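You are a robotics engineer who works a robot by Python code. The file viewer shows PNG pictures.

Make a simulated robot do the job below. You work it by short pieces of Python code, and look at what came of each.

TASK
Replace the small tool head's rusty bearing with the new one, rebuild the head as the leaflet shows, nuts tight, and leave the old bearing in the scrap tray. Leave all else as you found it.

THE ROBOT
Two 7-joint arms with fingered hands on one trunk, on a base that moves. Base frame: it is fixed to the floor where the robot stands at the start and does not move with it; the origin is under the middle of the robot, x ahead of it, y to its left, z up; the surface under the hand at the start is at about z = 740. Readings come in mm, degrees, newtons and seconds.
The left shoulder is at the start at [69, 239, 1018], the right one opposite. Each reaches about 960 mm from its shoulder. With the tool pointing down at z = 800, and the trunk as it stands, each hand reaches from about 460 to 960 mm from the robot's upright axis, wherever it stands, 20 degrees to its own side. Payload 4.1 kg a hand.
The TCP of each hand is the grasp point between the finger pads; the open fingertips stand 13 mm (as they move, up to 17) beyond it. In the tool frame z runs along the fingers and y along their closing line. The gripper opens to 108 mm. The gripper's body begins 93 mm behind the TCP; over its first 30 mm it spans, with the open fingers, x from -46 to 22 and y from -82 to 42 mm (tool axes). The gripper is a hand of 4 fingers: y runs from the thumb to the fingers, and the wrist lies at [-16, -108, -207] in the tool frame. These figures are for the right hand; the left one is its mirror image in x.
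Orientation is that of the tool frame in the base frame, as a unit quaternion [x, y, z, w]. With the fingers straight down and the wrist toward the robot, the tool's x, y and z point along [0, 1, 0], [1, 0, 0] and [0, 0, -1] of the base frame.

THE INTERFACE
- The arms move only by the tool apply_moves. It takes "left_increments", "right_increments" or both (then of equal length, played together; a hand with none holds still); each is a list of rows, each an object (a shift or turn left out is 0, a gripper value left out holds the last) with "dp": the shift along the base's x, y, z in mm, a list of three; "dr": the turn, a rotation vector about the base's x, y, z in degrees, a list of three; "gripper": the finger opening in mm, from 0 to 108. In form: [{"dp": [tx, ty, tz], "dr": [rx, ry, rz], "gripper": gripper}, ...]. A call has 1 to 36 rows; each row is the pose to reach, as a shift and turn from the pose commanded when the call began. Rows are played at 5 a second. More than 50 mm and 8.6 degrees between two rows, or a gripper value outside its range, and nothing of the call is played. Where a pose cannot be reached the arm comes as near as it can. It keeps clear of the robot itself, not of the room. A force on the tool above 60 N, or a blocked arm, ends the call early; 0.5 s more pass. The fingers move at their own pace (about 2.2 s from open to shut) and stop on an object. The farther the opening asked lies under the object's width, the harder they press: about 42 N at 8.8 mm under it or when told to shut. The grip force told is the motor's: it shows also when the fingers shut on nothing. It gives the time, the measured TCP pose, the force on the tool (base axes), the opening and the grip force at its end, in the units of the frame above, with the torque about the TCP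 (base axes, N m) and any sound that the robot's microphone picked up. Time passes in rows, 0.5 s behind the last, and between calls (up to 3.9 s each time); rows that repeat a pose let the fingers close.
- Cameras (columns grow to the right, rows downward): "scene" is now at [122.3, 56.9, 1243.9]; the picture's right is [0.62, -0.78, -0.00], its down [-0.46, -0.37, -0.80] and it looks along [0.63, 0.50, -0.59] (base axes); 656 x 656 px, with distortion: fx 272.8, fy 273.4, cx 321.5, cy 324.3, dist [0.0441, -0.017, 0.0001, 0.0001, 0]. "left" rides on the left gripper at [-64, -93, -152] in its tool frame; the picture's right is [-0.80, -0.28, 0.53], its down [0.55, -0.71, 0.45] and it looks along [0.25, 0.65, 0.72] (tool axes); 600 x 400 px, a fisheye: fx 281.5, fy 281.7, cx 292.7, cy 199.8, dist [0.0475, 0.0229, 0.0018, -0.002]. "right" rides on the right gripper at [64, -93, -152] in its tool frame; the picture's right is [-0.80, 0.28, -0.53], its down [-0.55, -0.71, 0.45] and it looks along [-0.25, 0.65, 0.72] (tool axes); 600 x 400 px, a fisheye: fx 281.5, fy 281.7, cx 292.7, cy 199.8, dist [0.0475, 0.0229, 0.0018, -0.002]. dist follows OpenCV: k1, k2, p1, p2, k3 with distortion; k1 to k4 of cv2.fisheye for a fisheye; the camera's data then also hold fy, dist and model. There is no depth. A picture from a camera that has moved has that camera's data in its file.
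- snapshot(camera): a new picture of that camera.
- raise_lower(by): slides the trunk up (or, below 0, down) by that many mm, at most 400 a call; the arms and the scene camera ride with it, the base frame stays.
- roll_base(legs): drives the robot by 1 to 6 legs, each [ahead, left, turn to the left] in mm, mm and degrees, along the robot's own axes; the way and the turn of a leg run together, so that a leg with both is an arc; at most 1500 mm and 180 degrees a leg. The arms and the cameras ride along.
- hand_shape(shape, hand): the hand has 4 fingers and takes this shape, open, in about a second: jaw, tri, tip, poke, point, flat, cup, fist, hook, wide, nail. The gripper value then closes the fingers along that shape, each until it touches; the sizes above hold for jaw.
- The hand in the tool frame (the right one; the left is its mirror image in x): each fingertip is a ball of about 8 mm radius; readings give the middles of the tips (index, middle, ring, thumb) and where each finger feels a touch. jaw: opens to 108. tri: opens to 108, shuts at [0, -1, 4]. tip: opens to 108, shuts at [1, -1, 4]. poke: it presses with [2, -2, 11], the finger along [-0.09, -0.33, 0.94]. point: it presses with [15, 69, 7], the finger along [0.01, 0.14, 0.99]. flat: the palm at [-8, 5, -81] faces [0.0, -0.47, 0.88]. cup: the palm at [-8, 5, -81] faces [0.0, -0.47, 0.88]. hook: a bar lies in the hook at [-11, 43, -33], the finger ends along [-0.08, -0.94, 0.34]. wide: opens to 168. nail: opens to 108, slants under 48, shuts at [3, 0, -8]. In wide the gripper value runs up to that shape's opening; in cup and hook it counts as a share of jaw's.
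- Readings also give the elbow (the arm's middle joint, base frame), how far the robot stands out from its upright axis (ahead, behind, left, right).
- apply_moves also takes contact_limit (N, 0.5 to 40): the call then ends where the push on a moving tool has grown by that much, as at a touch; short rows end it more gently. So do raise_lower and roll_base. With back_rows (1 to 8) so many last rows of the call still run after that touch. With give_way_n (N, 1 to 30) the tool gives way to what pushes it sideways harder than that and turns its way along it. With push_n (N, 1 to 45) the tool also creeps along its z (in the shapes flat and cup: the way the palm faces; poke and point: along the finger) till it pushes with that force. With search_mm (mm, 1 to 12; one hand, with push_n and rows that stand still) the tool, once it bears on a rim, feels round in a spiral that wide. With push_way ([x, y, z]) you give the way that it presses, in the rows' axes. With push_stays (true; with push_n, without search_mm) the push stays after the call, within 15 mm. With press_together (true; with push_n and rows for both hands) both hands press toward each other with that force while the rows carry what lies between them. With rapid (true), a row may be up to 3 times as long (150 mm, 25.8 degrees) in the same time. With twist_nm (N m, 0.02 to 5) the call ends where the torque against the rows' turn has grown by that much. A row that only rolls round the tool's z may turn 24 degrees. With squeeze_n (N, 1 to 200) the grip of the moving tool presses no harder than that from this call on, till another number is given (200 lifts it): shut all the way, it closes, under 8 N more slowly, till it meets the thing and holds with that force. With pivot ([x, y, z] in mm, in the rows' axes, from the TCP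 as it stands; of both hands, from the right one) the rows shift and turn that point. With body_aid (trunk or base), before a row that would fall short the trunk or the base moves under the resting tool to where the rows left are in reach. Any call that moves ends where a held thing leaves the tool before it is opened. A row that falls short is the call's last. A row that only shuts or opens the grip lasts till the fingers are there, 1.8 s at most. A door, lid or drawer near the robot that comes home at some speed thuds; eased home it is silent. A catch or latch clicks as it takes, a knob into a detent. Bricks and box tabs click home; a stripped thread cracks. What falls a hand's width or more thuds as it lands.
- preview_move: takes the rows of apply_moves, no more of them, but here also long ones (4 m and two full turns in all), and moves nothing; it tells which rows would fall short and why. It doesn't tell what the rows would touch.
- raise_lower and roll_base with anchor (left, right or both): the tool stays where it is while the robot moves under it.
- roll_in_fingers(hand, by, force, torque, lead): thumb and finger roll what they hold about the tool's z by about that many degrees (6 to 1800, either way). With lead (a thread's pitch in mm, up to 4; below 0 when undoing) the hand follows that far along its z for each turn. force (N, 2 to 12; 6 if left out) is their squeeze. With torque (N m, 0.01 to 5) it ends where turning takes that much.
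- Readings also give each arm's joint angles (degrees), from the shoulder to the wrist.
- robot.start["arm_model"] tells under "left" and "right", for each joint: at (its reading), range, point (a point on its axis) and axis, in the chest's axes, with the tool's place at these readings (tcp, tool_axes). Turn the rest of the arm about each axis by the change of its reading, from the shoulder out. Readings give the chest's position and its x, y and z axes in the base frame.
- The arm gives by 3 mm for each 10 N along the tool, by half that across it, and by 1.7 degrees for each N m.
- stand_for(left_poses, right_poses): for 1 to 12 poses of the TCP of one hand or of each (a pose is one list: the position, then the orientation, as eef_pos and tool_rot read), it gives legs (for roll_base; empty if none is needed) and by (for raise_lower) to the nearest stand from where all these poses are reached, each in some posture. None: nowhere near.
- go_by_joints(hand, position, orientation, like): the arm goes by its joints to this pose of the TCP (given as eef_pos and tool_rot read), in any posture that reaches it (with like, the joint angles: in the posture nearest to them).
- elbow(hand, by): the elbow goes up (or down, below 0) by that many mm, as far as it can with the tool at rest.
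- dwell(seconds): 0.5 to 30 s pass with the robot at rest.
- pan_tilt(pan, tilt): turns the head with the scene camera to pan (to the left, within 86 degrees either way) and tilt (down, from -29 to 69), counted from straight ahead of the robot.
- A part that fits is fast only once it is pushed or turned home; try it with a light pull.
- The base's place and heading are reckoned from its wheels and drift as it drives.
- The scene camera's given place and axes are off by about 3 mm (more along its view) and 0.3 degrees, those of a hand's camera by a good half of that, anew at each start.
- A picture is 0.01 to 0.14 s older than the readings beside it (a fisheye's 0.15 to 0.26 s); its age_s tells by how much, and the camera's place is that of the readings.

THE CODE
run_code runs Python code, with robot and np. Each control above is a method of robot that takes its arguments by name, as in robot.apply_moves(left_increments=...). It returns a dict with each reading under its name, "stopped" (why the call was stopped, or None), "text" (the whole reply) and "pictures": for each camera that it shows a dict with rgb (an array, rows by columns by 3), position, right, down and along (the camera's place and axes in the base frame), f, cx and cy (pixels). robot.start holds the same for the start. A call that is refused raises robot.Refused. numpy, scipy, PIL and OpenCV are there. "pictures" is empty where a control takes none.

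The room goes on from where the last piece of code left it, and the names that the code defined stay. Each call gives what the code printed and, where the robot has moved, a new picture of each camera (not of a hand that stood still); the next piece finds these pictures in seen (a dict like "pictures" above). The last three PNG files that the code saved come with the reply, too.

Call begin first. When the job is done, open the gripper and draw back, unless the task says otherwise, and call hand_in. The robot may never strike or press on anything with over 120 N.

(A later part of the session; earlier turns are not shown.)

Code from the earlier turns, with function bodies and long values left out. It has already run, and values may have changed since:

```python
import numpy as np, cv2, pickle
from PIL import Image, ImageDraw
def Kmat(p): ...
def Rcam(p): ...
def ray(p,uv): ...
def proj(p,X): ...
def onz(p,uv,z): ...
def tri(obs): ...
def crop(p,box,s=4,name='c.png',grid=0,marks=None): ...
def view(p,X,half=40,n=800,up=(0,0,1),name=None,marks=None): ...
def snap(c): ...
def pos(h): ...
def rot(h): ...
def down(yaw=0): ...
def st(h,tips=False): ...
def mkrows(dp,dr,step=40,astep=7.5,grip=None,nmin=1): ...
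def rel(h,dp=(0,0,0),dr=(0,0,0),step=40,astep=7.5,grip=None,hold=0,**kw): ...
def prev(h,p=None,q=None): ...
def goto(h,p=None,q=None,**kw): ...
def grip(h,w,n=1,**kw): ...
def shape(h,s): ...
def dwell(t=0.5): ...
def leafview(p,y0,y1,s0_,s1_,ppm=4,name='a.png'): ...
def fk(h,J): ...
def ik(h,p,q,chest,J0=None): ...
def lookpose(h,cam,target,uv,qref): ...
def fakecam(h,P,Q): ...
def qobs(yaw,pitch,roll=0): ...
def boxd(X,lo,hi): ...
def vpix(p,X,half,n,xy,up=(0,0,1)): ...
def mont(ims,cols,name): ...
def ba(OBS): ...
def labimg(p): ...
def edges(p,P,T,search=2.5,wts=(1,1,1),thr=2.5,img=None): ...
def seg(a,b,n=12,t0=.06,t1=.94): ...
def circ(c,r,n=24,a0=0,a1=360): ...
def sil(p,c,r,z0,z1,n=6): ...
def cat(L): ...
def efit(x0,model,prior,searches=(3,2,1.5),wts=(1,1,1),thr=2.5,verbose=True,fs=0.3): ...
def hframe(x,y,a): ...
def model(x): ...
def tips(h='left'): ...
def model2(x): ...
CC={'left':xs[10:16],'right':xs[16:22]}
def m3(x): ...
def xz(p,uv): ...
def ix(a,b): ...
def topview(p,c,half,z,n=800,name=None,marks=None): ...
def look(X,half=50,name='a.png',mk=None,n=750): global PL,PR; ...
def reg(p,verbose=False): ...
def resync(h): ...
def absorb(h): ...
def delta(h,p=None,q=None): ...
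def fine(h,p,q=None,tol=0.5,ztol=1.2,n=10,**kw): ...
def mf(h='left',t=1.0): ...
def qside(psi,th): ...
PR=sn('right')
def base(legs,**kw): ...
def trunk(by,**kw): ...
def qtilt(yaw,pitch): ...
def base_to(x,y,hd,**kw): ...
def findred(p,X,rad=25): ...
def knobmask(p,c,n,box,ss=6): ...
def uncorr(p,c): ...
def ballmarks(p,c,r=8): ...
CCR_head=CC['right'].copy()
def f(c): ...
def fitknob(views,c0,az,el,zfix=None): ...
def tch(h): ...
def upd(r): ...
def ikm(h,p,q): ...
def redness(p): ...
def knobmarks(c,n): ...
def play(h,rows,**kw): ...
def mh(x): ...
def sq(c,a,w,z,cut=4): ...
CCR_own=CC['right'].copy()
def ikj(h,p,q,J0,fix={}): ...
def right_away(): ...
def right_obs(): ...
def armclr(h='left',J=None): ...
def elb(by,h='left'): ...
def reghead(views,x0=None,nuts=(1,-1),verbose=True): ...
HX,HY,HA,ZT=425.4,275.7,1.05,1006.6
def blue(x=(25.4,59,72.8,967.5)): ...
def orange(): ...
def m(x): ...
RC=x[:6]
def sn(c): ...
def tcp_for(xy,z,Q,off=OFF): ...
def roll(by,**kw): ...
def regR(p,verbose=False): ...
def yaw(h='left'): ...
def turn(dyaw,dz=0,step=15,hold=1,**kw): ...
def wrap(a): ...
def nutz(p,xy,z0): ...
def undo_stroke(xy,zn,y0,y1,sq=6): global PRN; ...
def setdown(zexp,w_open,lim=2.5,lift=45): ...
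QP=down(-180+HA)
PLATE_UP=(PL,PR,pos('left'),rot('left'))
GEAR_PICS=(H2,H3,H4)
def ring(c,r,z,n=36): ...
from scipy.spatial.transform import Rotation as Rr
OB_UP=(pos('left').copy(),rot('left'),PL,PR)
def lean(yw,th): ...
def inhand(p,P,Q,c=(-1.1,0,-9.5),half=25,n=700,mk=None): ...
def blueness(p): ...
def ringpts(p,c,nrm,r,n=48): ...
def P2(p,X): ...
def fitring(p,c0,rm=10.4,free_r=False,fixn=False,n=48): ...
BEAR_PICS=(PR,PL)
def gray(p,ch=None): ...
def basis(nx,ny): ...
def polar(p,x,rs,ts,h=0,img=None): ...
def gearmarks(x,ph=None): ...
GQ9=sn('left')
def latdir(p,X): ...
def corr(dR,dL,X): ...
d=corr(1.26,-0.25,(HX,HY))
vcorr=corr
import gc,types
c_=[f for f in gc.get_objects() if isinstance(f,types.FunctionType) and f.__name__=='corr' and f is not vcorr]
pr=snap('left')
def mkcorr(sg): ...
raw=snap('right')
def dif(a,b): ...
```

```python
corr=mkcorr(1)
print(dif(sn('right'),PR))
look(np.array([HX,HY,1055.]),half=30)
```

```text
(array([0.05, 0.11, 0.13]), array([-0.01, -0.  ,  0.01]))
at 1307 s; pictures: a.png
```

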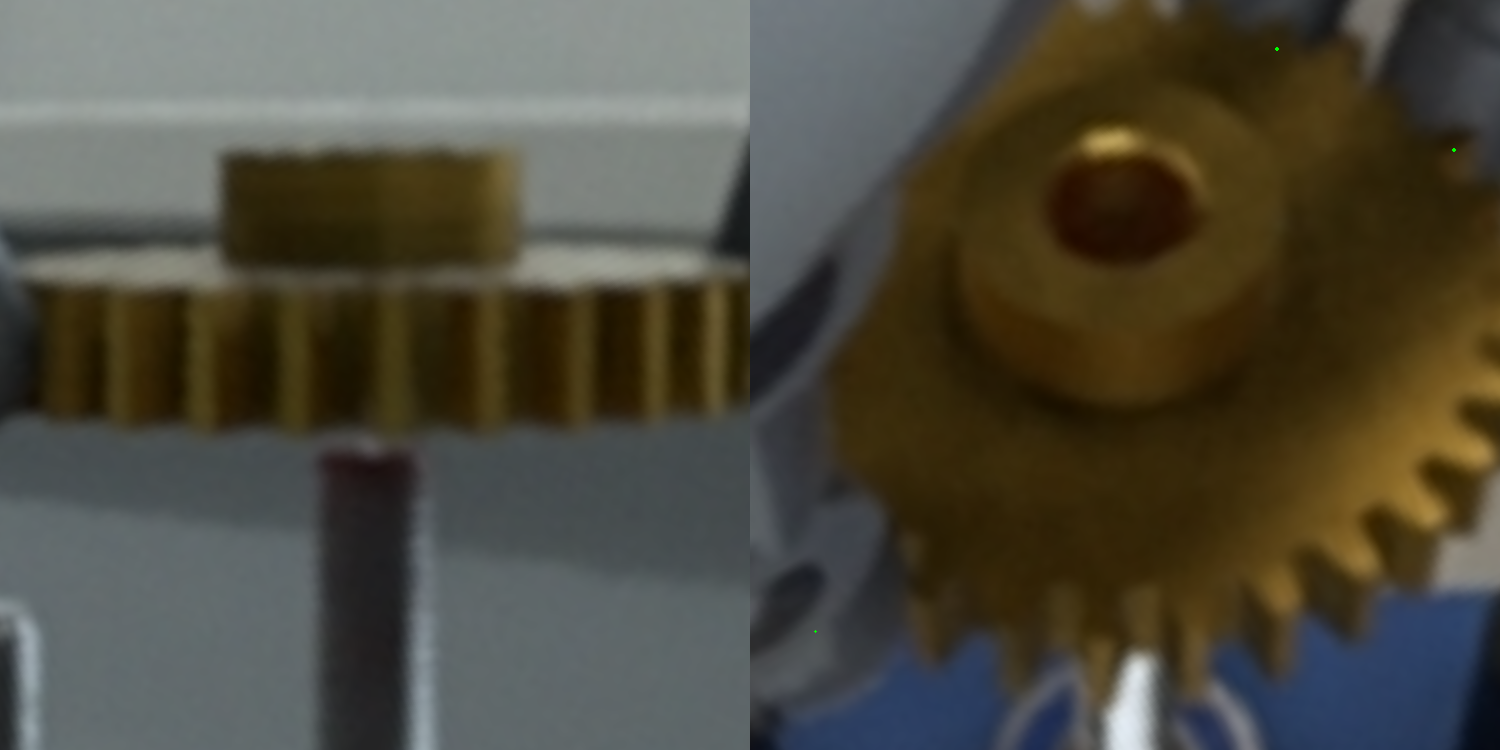

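```python
d=vcorr(-0.45,-0.7,(HX,HY)); print(d)
play('left',[{'dp':[d[0]*0.7,d[1]*0.7,-z]} for z in (0.7,2,3.5,5,7,10,14,18,22)],contact_limit=3.5); st('left',True)
look(np.array([HX,HY,1035.]),half=45)
```

```text
[1.46 0.62]
left t 1309.2 pos [ 426.2  276.6 1038.9] rpy [  0.41   0.06 140.31] F [0.2, -0.4, -1.9] T [-0.03, -0.03, -0.01] w 51.5 gf 5.6 stop: None
   tips [[-9.9, 32.2, 3.8], [8.8, 33.1, 4.4], [27.3, -4.2, -70.3], [2.8, -35.3, 2.7]] J [108.1, 55.4, -88.8, 112.2, 134.1, -109.3, -142.9] elb [323.8, 481.7, 1324.3]
   > left_touch: [[-8.7, 28.0, 3.7], [6.4, 27.9, 4.9], -, [3.1, -28.9, 2.0]]
   > left joints allow a turn about the tool's z of: [40.0, -160.0]
at 1309 s; pictures: scene, left, a.png
```

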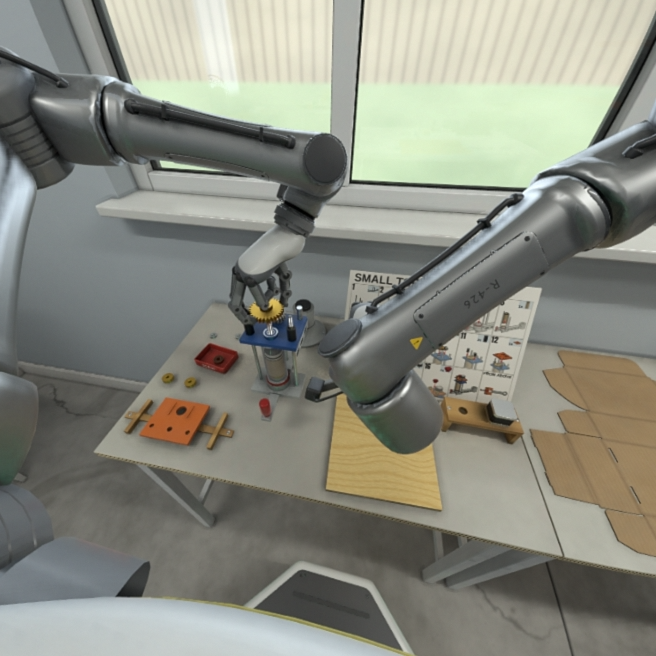

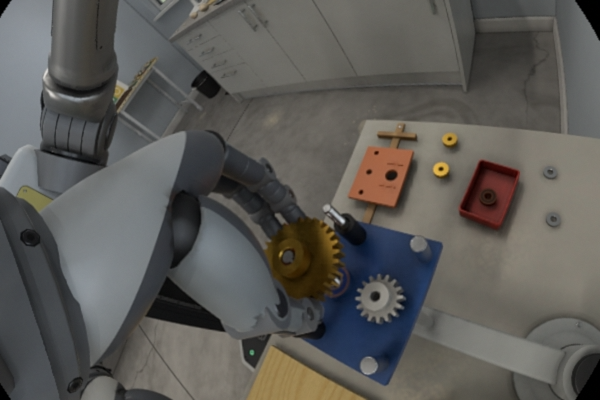

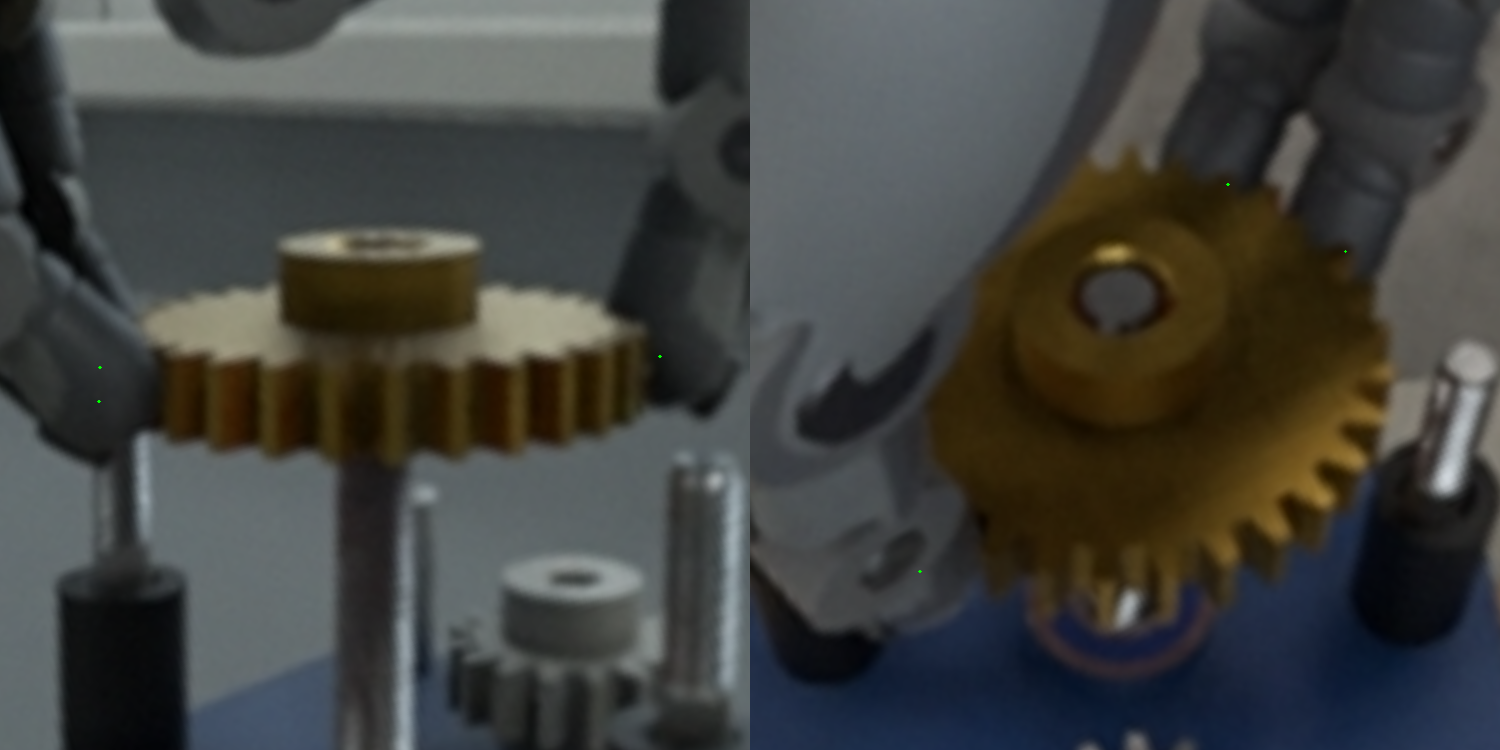

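```python
play('left',[{'dp':[-0.5*z/40,0,-z]} for z in (5,10,15,20,25,30,35,38,40,40)],contact_limit=3.5); st('left',True)
look(np.array([HX+20,HY,990.]),half=45)
a=topview(PL,(HX+28,HY),26,988,n=750); 
b=topview(PL,(HX+28,HY),26,1000,n=750)
mont([a,b],2,'b.png')
```

```text
left t 1311.8 pos [ 424.5  276.4 1000. ] rpy [  0.35   0.21 140.31] F [0.1, 0.5, -2.3] T [0.01, 0.01, -0.02] w 51.5 gf 5.9 stop: None
   tips [[-9.0, 32.8, 4.8], [8.8, 33.1, 4.4], [27.3, -4.2, -70.3], [2.8, -35.3, 2.7]] J [104.8, 54.4, -90.4, 114.2, 130.3, -105.5, -142.2] elb [337.2, 482.7, 1304.1]
   > left_touch: [[-9.1, 27.4, 4.6], [6.8, 26.9, 5.2], -, [2.8, -28.8, 2.7]]
   > left joints allow a turn about the tool's z of: [40.0, -150.0]
at 1312 s; pictures: scene, left, a.png, b.png
```

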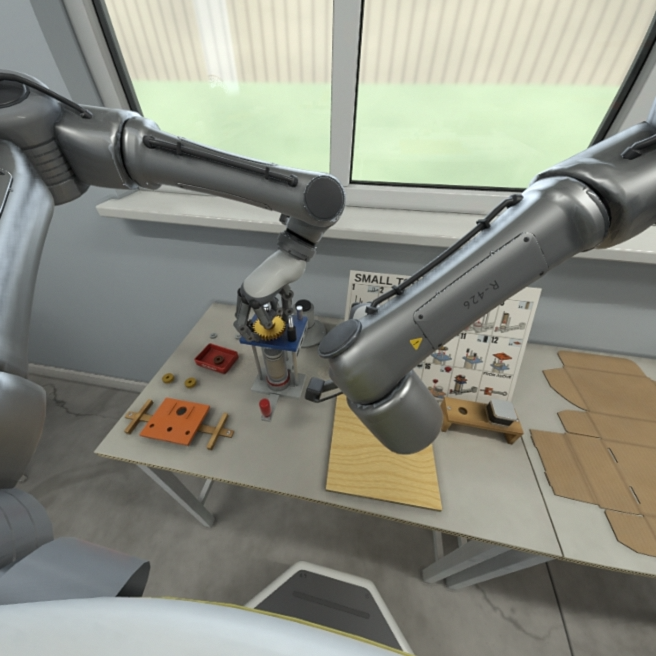

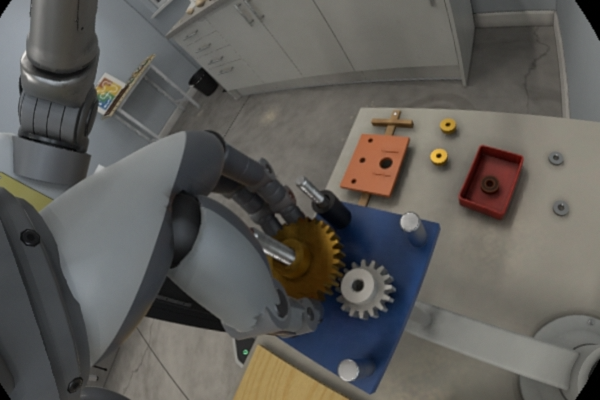

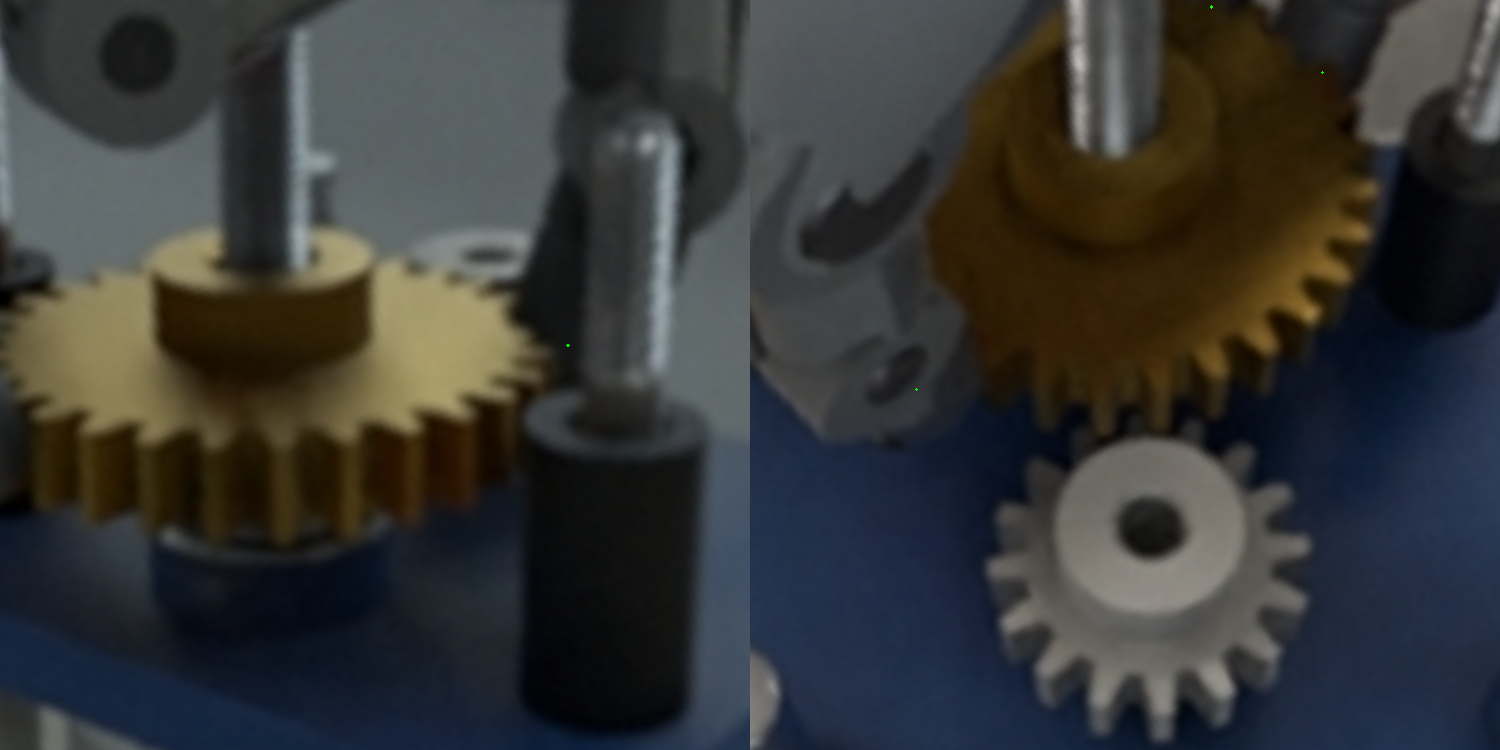

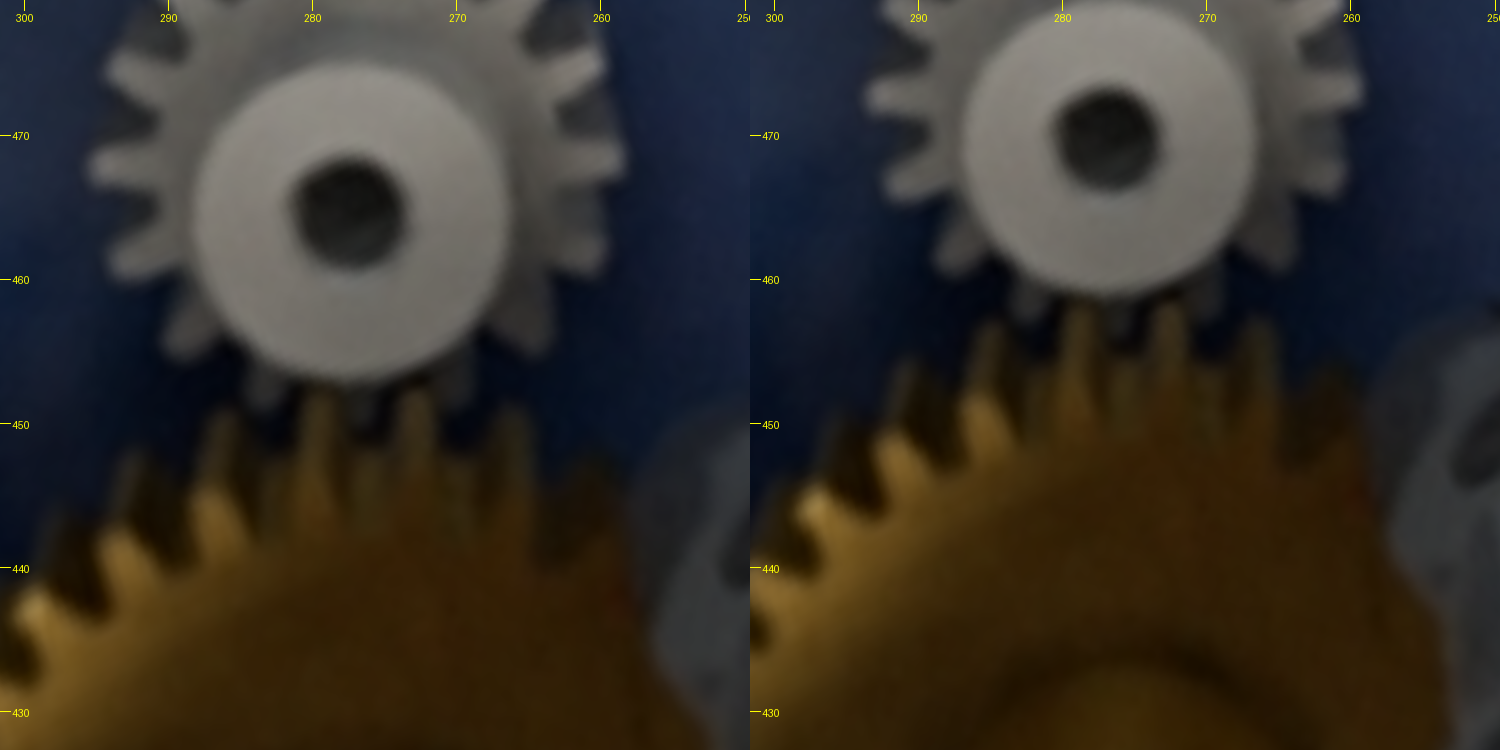

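```python
r=rel('left',(0,0,-18),step=1.5,contact_limit=3); st('left',True); print(mf())
look(np.array([HX+10,HY,985.]),half=50)
```

```text
left t 1314.5 pos [424.3 275.7 987. ] rpy [  0.41   0.06 140.31] F [0.3, 0.5, -0.5] T [0.0, 0.01, 0.01] w 51.1 gf 6.1 stop: stopped in row 11 (left hand): the force on the tool changed by as much as was asked; the commanded pose now lies on the row's line, as far along as the tool got
   tips [[-10.1, 32.7, 5.2], [9.1, 32.9, 3.4], [27.3, -4.2, -70.3], [2.8, -35.3, 2.7]] J [103.5, 53.9, -90.5, 114.4, 129.2, -104.8, -141.9] elb [336.7, 483.8, 1294.9]
   > left_touch: [[-9.0, 27.6, 4.9], [7.5, 28.1, 3.9], -, [2.7, -29.9, 3.4]]
   > left joints allow a turn about the tool's z of: [40.0, -150.0]
   > stopped in row 11 (left hand): the force on the tool changed by as much as was asked; the commanded pose now lies on the row's line, as far along as the tool got
[-0.24  0.   -0.61]
at 1315 s; pictures: scene, left, a.png
```

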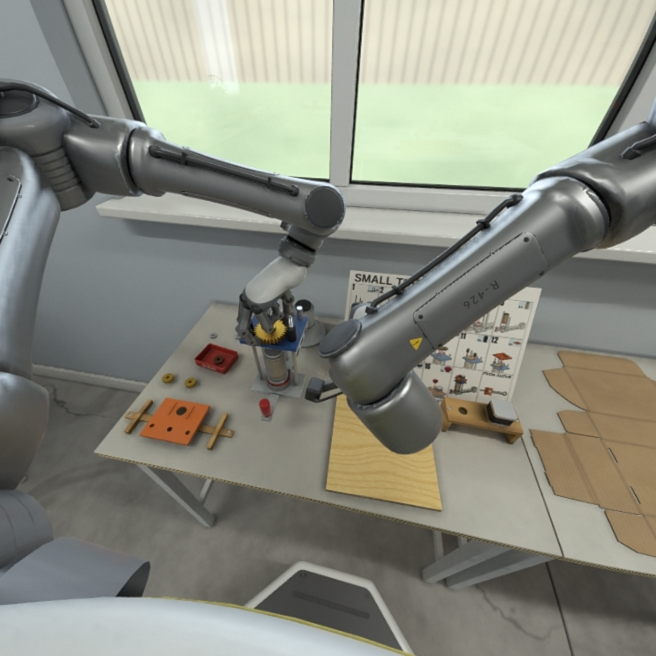

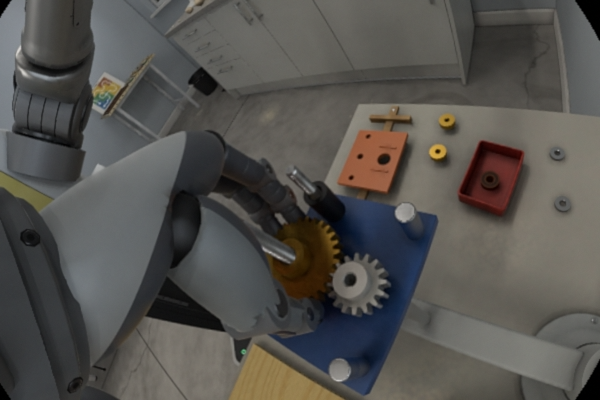

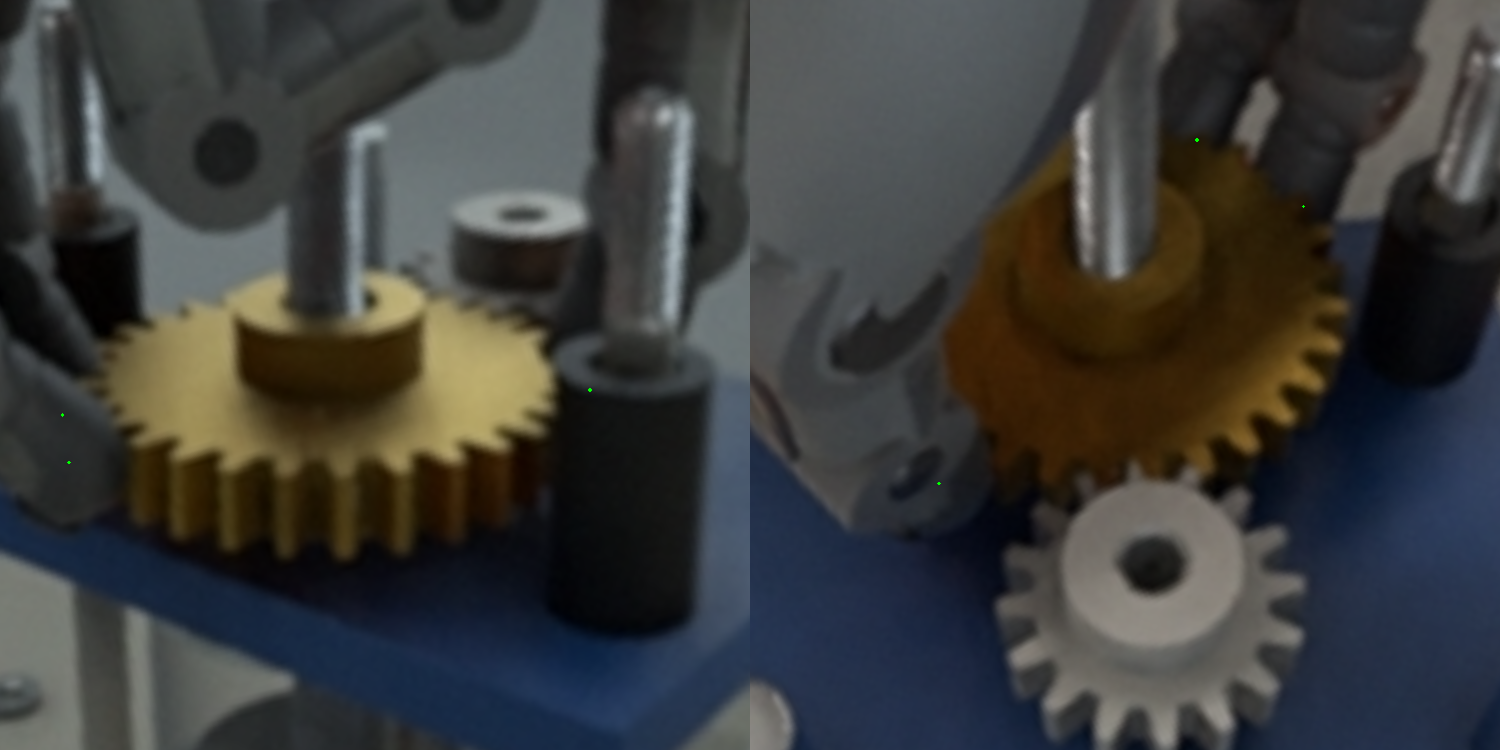

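```python
play('left',[{'dp':[0,0,-0.5],'gripper':58},{'dp':[0,0,0],'gripper':66},{'dp':[0,0,0],'gripper':72},{'dp':[0,0,0],'gripper':72}]); st('left',True)
rel('left',(0,0,25),step=6,contact_limit=3); st('left')
rel('left',(0,0,70),step=20); st('left')
look(np.array([HX+10,HY,990.]),half=60)
print([ (type(g), len(g) if not isinstance(g,dict) else np.round(g['position'])) for g in GEAR_PICS])
```

```text
left t 1318.0 pos [424.3 276.7 986.8] rpy [  0.35   0.21 140.31] F [0.3, 0.5, -0.6] T [0.0, 0.01, 0.0] w 71.9 gf 0.0 stop: None
   tips [[-10.0, 42.7, 5.4], [8.3, 42.6, 5.0], [26.9, -7.7, -60.0], [5.2, -44.0, 3.0]] J [103.4, 54.1, -90.5, 114.6, 129.0, -104.7, -141.9] elb [338.2, 485.4, 1293.7]
   > left_mean force: [0.1, -0.23, -0.19]
   > right_mean force: [-0.21, 0.03, 0.06]
   > left joints allow a turn about the tool's z of: [40.0, -150.0]
left t 1319.5 pos [ 424.7  275.8 1011.4] rpy [  0.35   0.21 140.31] F [0.0, -0.8, 0.0] T [0.02, 0.0, 0.01] w 71.9 gf 0.1 stop: None
   > left joints allow a turn about the tool's z of: [40.0, -160.0]
left t 1320.8 pos [ 425.3  275.8 1081.7] rpy [  0.35   0.21 140.31] F [0.6, 0.8, -0.4] T [0.04, -0.02, 0.01] w 71.9 gf 0.0 stop: None
   > left joints allow a turn about the tool's z of: [30.0, -160.0]
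[(<class 'dict'>, array([ 384.,  335., 1235.])), (<class 'dict'>, array([ 381.,  292., 1224.])), (<class 'dict'>, array([ 261.,  141., 1073.]))]
at 1321 s; pictures: scene, left, a.png
```

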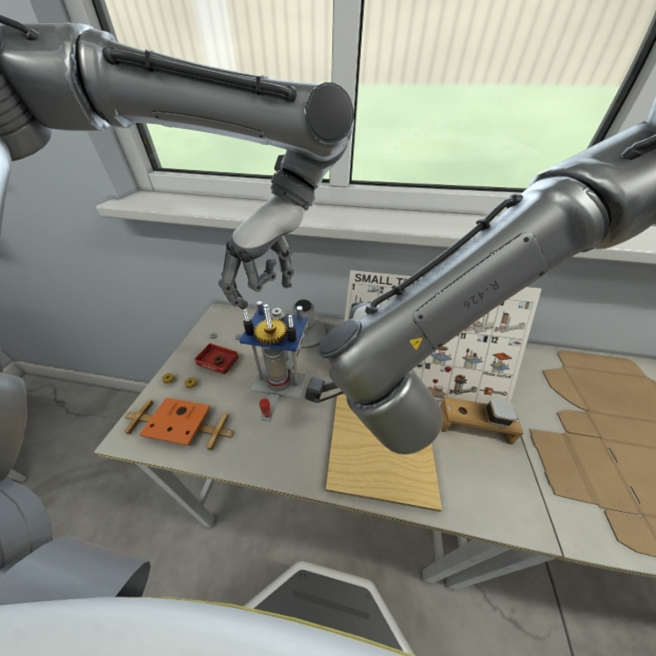

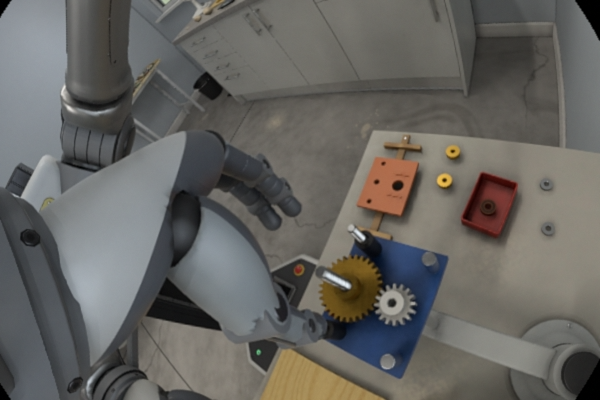

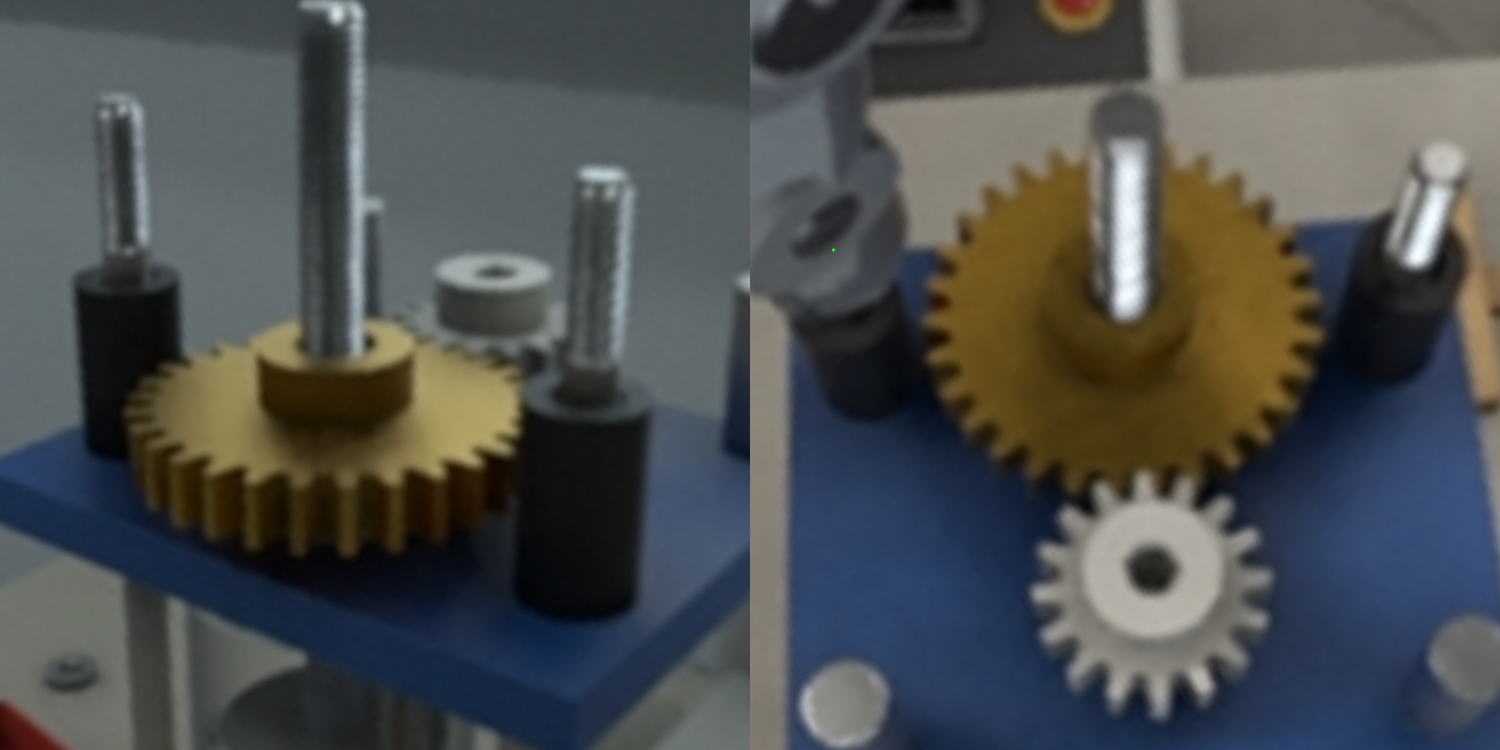

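```python
a=view(regR(GEAR_PICS[2]),np.array([HX+10,HY,1000.]),half=55,n=750); b=view(regR(PR),np.array([HX+10,HY,1000.]),half=55,n=750)
mont([a,b],2,'a.png')
for nm in ['PL_BEFORE','PL_GRIP','PLATE_UP','PLATE_G','PLATE_R']:
    v=globals()[nm]
    def desc(v):
        if isinstance(v,dict): return ('pic',np.round(v['position'])) if 'position' in v else list(v.keys())
        if isinstance(v,(tuple,list)): return [desc(x) for x in v]
        if isinstance(v,Rr): return np.round(v.as_euler('xyz',degrees=True),2)
        return v
    print(nm,desc(v))
```

```text
PL_BEFORE [('pic', array([ 536.,  351., 1159.])), ('pic', array([ 261.,  141., 1073.]))]
PL_GRIP [('pic', array([ 538.,  351., 1160.])), ('pic', array([ 261.,  141., 1073.]))]
PLATE_UP [('pic', array([ 538.,  351., 1209.])), ('pic', array([ 261.,  141., 1073.])), array([ 449.7,  284. , 1055.1]), array([-180.  ,    0.32,  -89.03])]
PLATE_G [array([ 449.3,  283.6, 1003.3]), array([-180.  ,    0.16,  -89.03])]
PLATE_R [array([311.6, 500.8, 759.7]), array([179.92,   0.08, -89.03])]
at 1321 s; pictures: a.png
```

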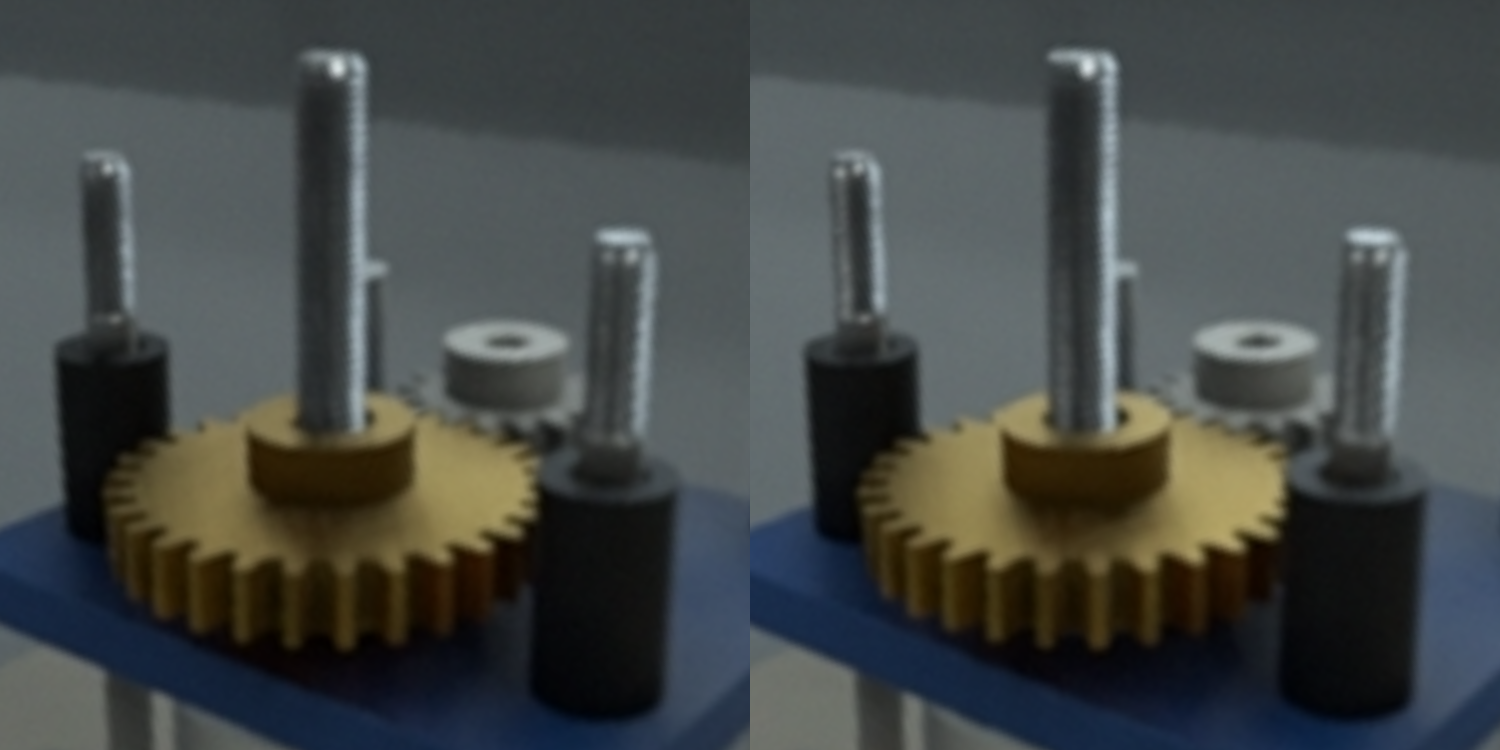

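```python
goto('left',np.array([400,400,1085.]),QP)
shape('left','jaw'); grip('left',108,n=3)
print(prev('left',np.array([311.6,500.8,760.]),QP))
goto('left',np.array([330,500,950.]),QP); st('left')
goto('left',np.array([311.6,500.8,800.]),QP)
fine('left',np.array([311.6,500.8,785.]),QP); st('left',True)
PP1=sn('left')
a=topview(PP1,(312,493),80,763,n=750)
b=Image.fromarray(PLATE_UP[0]['rgb']).resize((750,500)) if 'Image' in globals() else None
mont([a,b],2,'a.png')
```

```text
every row is in reach
left fingertips at the last pose, as now bent (base frame): [[251.0, 510.0, 756.0], [251.0, 492.0, 756.0], [250.0, 473.0, 759.0], [373.0, 496.0, 757.0]]
left t 1325.7 pos [327.7 500.  949.5] rpy [  -0.16   -0.16 -179.19] F [0.3, 0.1, 0.1] T [0.0, 0.01, 0.01] w 104.4 gf 0.1 stop: None
   > left joints allow a turn about the tool's z of: [60.0, -140.0]
left t 1330.6 pos [311.9 501.3 785.8] rpy [  -0.16   -0.16 -179.19] F [0.7, 1.7, 0.2] T [0.01, -0.01, -0.03] w 104.4 gf 0.1 stop: None
   tips [[-9.2, 60.5, 3.7], [9.2, 61.4, 4.7], [27.4, 62.1, -0.3], [6.9, -60.3, 2.3]] J [85.1, 81.3, -113.5, 122.3, 113.7, -77.0, -135.5] elb [216.1, 641.6, 1226.3]
   > left joints allow a turn about the tool's z of: [80.0, -120.0]
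at 1331 s; pictures: scene, left, a.png
```

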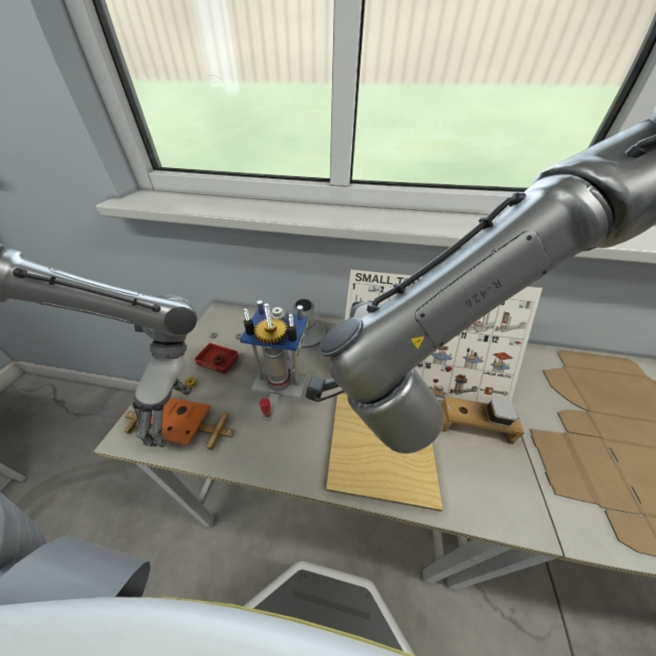

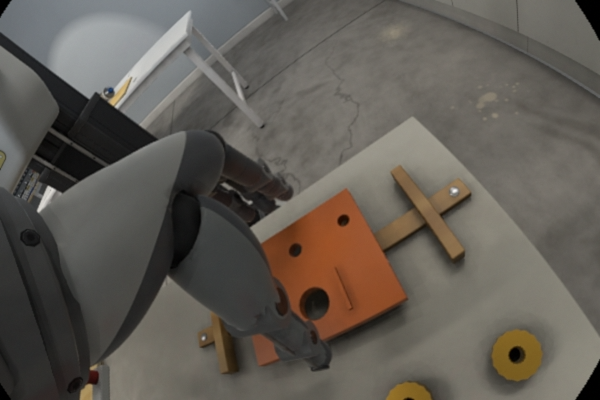

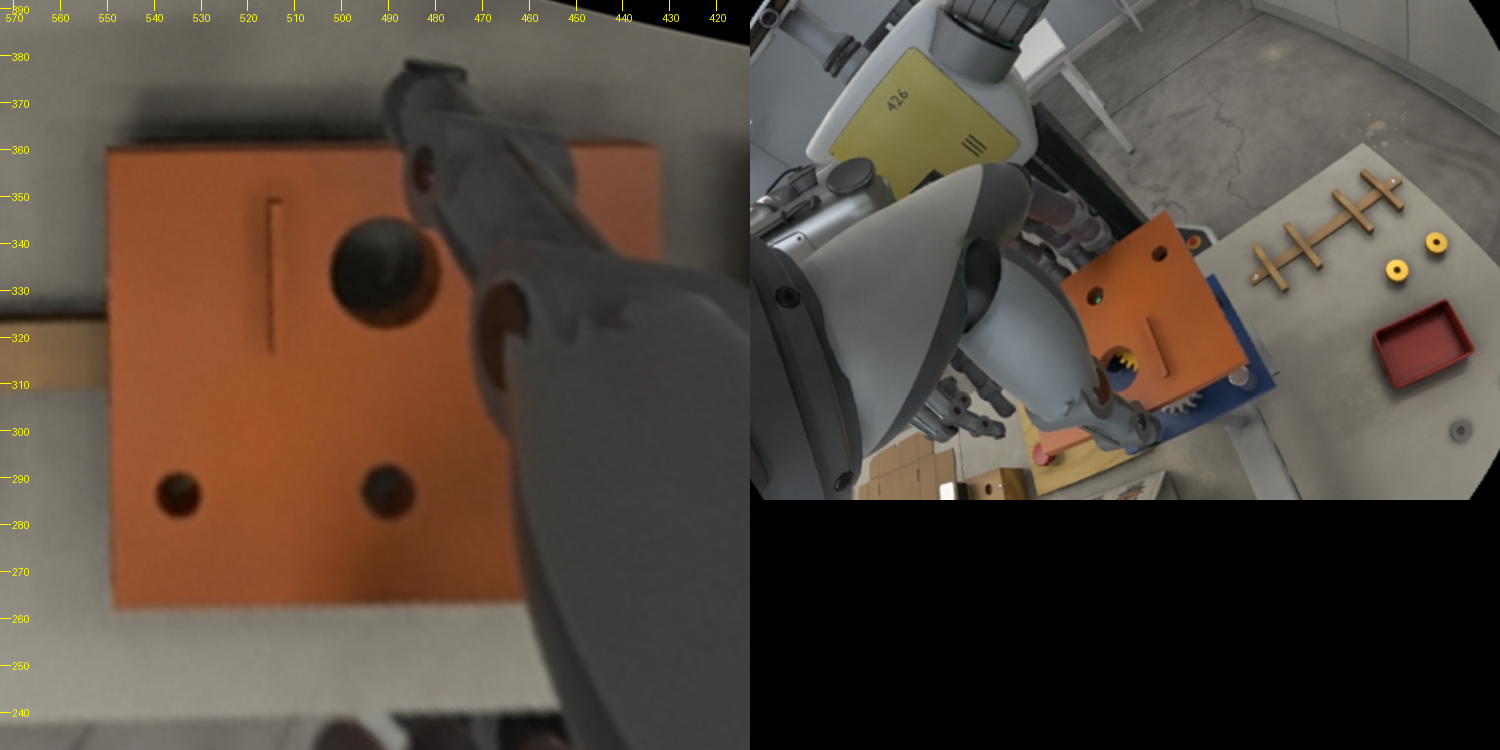

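```python
goto('left',np.array([311.6,499.5,762.]),QP,contact_limit=3,step=6); st('left')
fine('left',np.array([311.6,499.5,759.5]),QP,ztol=0.7); st('left',True); print(mf())
PP2=sn('left')
ims=[crop(p,(230,160,430,360),s=3.75,name='c.png',grid=20) for p in (PLATE_UP[0],PP2)]
mont(ims,2,'a.png')
```

```text
left t 1332.2 pos [310.6 498.1 762. ] rpy [   0.      0.49 -179.03] F [-0.6, 0.0, 0.4] T [-0.01, 0.0, 0.02] w 104.4 gf 0.0 stop: None
   > left joints allow a turn about the tool's z of: [90.0, -120.0]
left t 1333.5 pos [311.9 499.8 760. ] rpy [  -0.     -0.16 -178.7 ] F [0.2, -0.1, 0.1] T [0.02, -0.03, -0.02] w 104.4 gf 0.0 stop: None
   tips [[-9.2, 60.5, 3.7], [9.2, 61.4, 4.7], [27.4, 62.1, -0.3], [6.9, -60.3, 2.3]] J [81.9, 79.2, -113.4, 120.5, 112.2, -74.4, -135.5] elb [223.5, 637.0, 1209.1]
   > left joints allow a turn about the tool's z of: [90.0, -120.0]
[-0.2  -0.26 -0.07]
at 1335 s; pictures: scene, left, c.png, a.png
```

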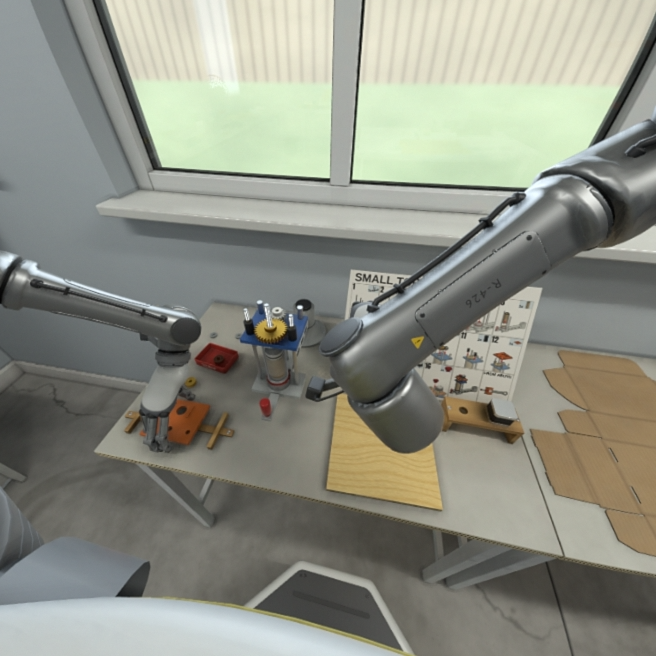

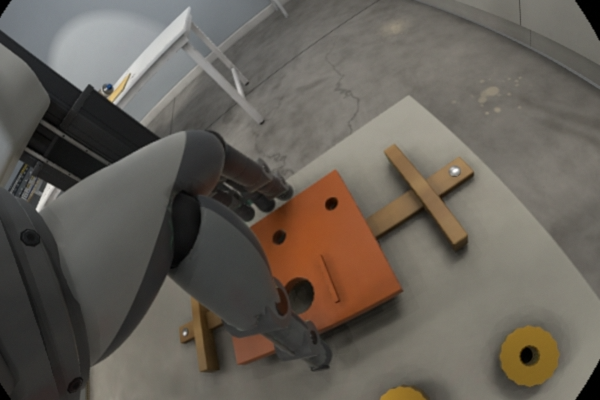

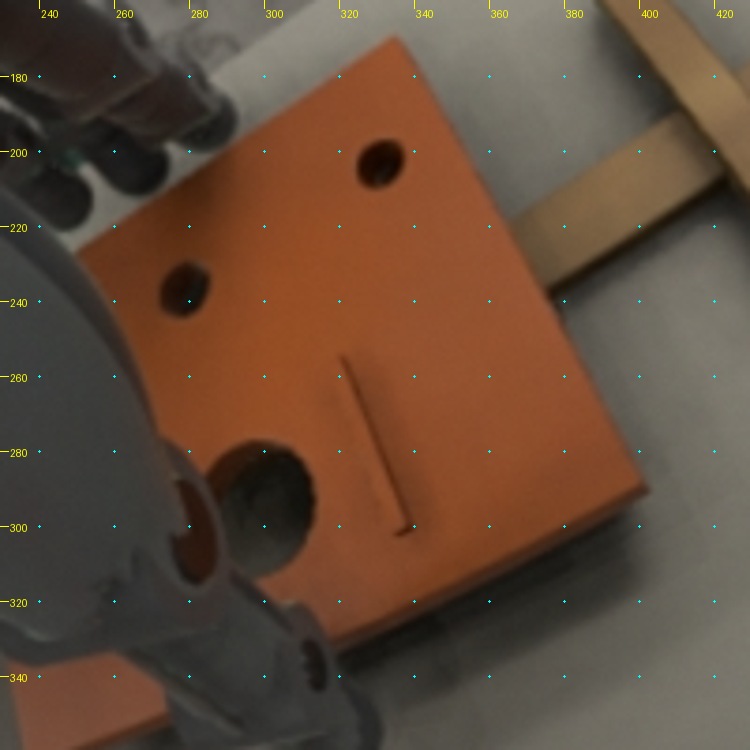

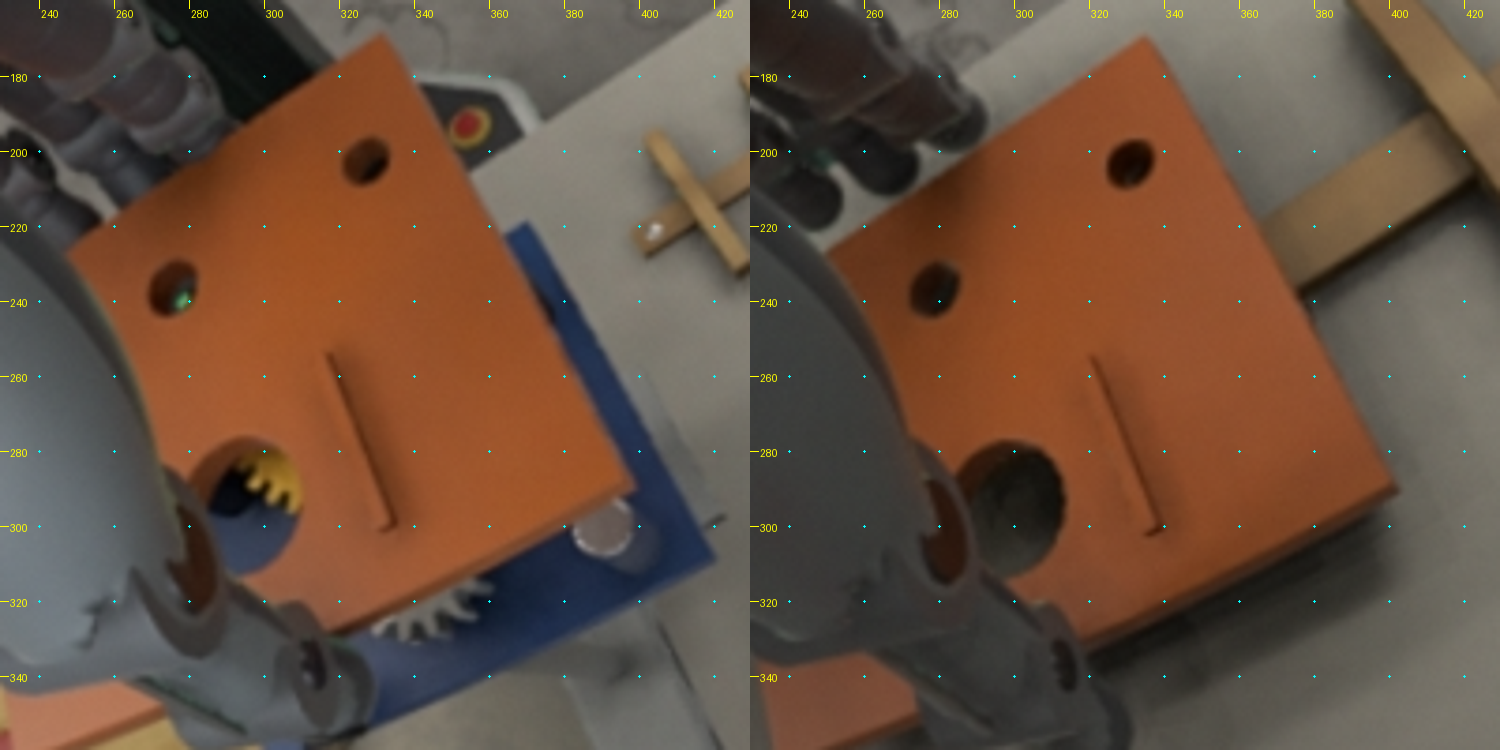

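```python
rel('left',(1.3,1.8,-0.9),hold=1); st('left')
PP3=sn('left')
grip('left',0,n=3,squeeze_n=10); st('left',True); print(mf())
rel('left',(0,0,20),step=5,hold=3); st('left',True)
PP4=sn('left')
ims=[crop(p,(230,160,430,360),s=2.5,name='c.png',grid=20) for p in (PLATE_UP[0],PP3,PP4)]
mont(ims,3,'a.png')
```

```text
left t 1335.0 pos [312.7 500.6 760.2] rpy [   0.08   -0.08 -178.7 ] F [0.6, 0.1, 0.6] T [0.03, -0.01, 0.03] w 104.4 gf 0.1 stop: None
   > left joints allow a turn about the tool's z of: [90.0, -120.0]
left t 1336.5 pos [312.8 500.7 760.2] rpy [   0.08   -0.08 -178.7 ] F [-0.6, -0.9, 0.3] T [-0.02, -0.02, 0.01] w 94.7 gf 9.7 stop: None
   tips [[-8.0, 51.7, 6.4], [9.7, 52.8, 4.0], [27.9, 52.9, 0.2], [6.9, -55.0, 3.3]] J [81.8, 79.2, -113.4, 120.1, 112.2, -74.6, -136.0] elb [224.1, 635.3, 1208.2]
   > left_mean force: [0.33, -0.02, 0.13]
   > left_touch: [[-8.0, 47.0, 2.8], [9.7, 47.7, 3.6], [28.0, 47.2, 0.2], [6.0, -48.6, 0.2]]
   > right_mean force: [-0.02, 0.01, -0.06]
   > left joints allow a turn about the tool's z of: [90.0, -120.0]
[ 0.02 -0.19 -0.05]
left t 1339.4 pos [313.9 501.4 779.6] rpy [   0.08   -0.08 -178.7 ] F [0.2, -0.1, -2.6] T [0.02, 0.01, 0.01] w 94.7 gf 9.6 stop: None
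   tips [[-9.7, 51.3, 4.7], [9.7, 52.8, 4.0], [27.9, 49.0, -0.5], [6.9, -55.0, 3.3]] J [83.4, 80.5, -113.1, 121.0, 113.3, -76.1, -135.9] elb [216.4, 638.7, 1220.7]
   > left_mean force: [0.04, 0.32, -2.0]
   > left_touch: [[-8.8, 46.4, 3.1], [9.8, 47.3, 3.2], [27.1, 46.8, 7.8], [5.9, -48.9, 1.8]]
   > right_mean force: [-0.33, -0.16, 0.09]
   > left joints allow a turn about the tool's z of: [80.0, -120.0]
at 1339 s; pictures: scene, left, c.png, a.png
```

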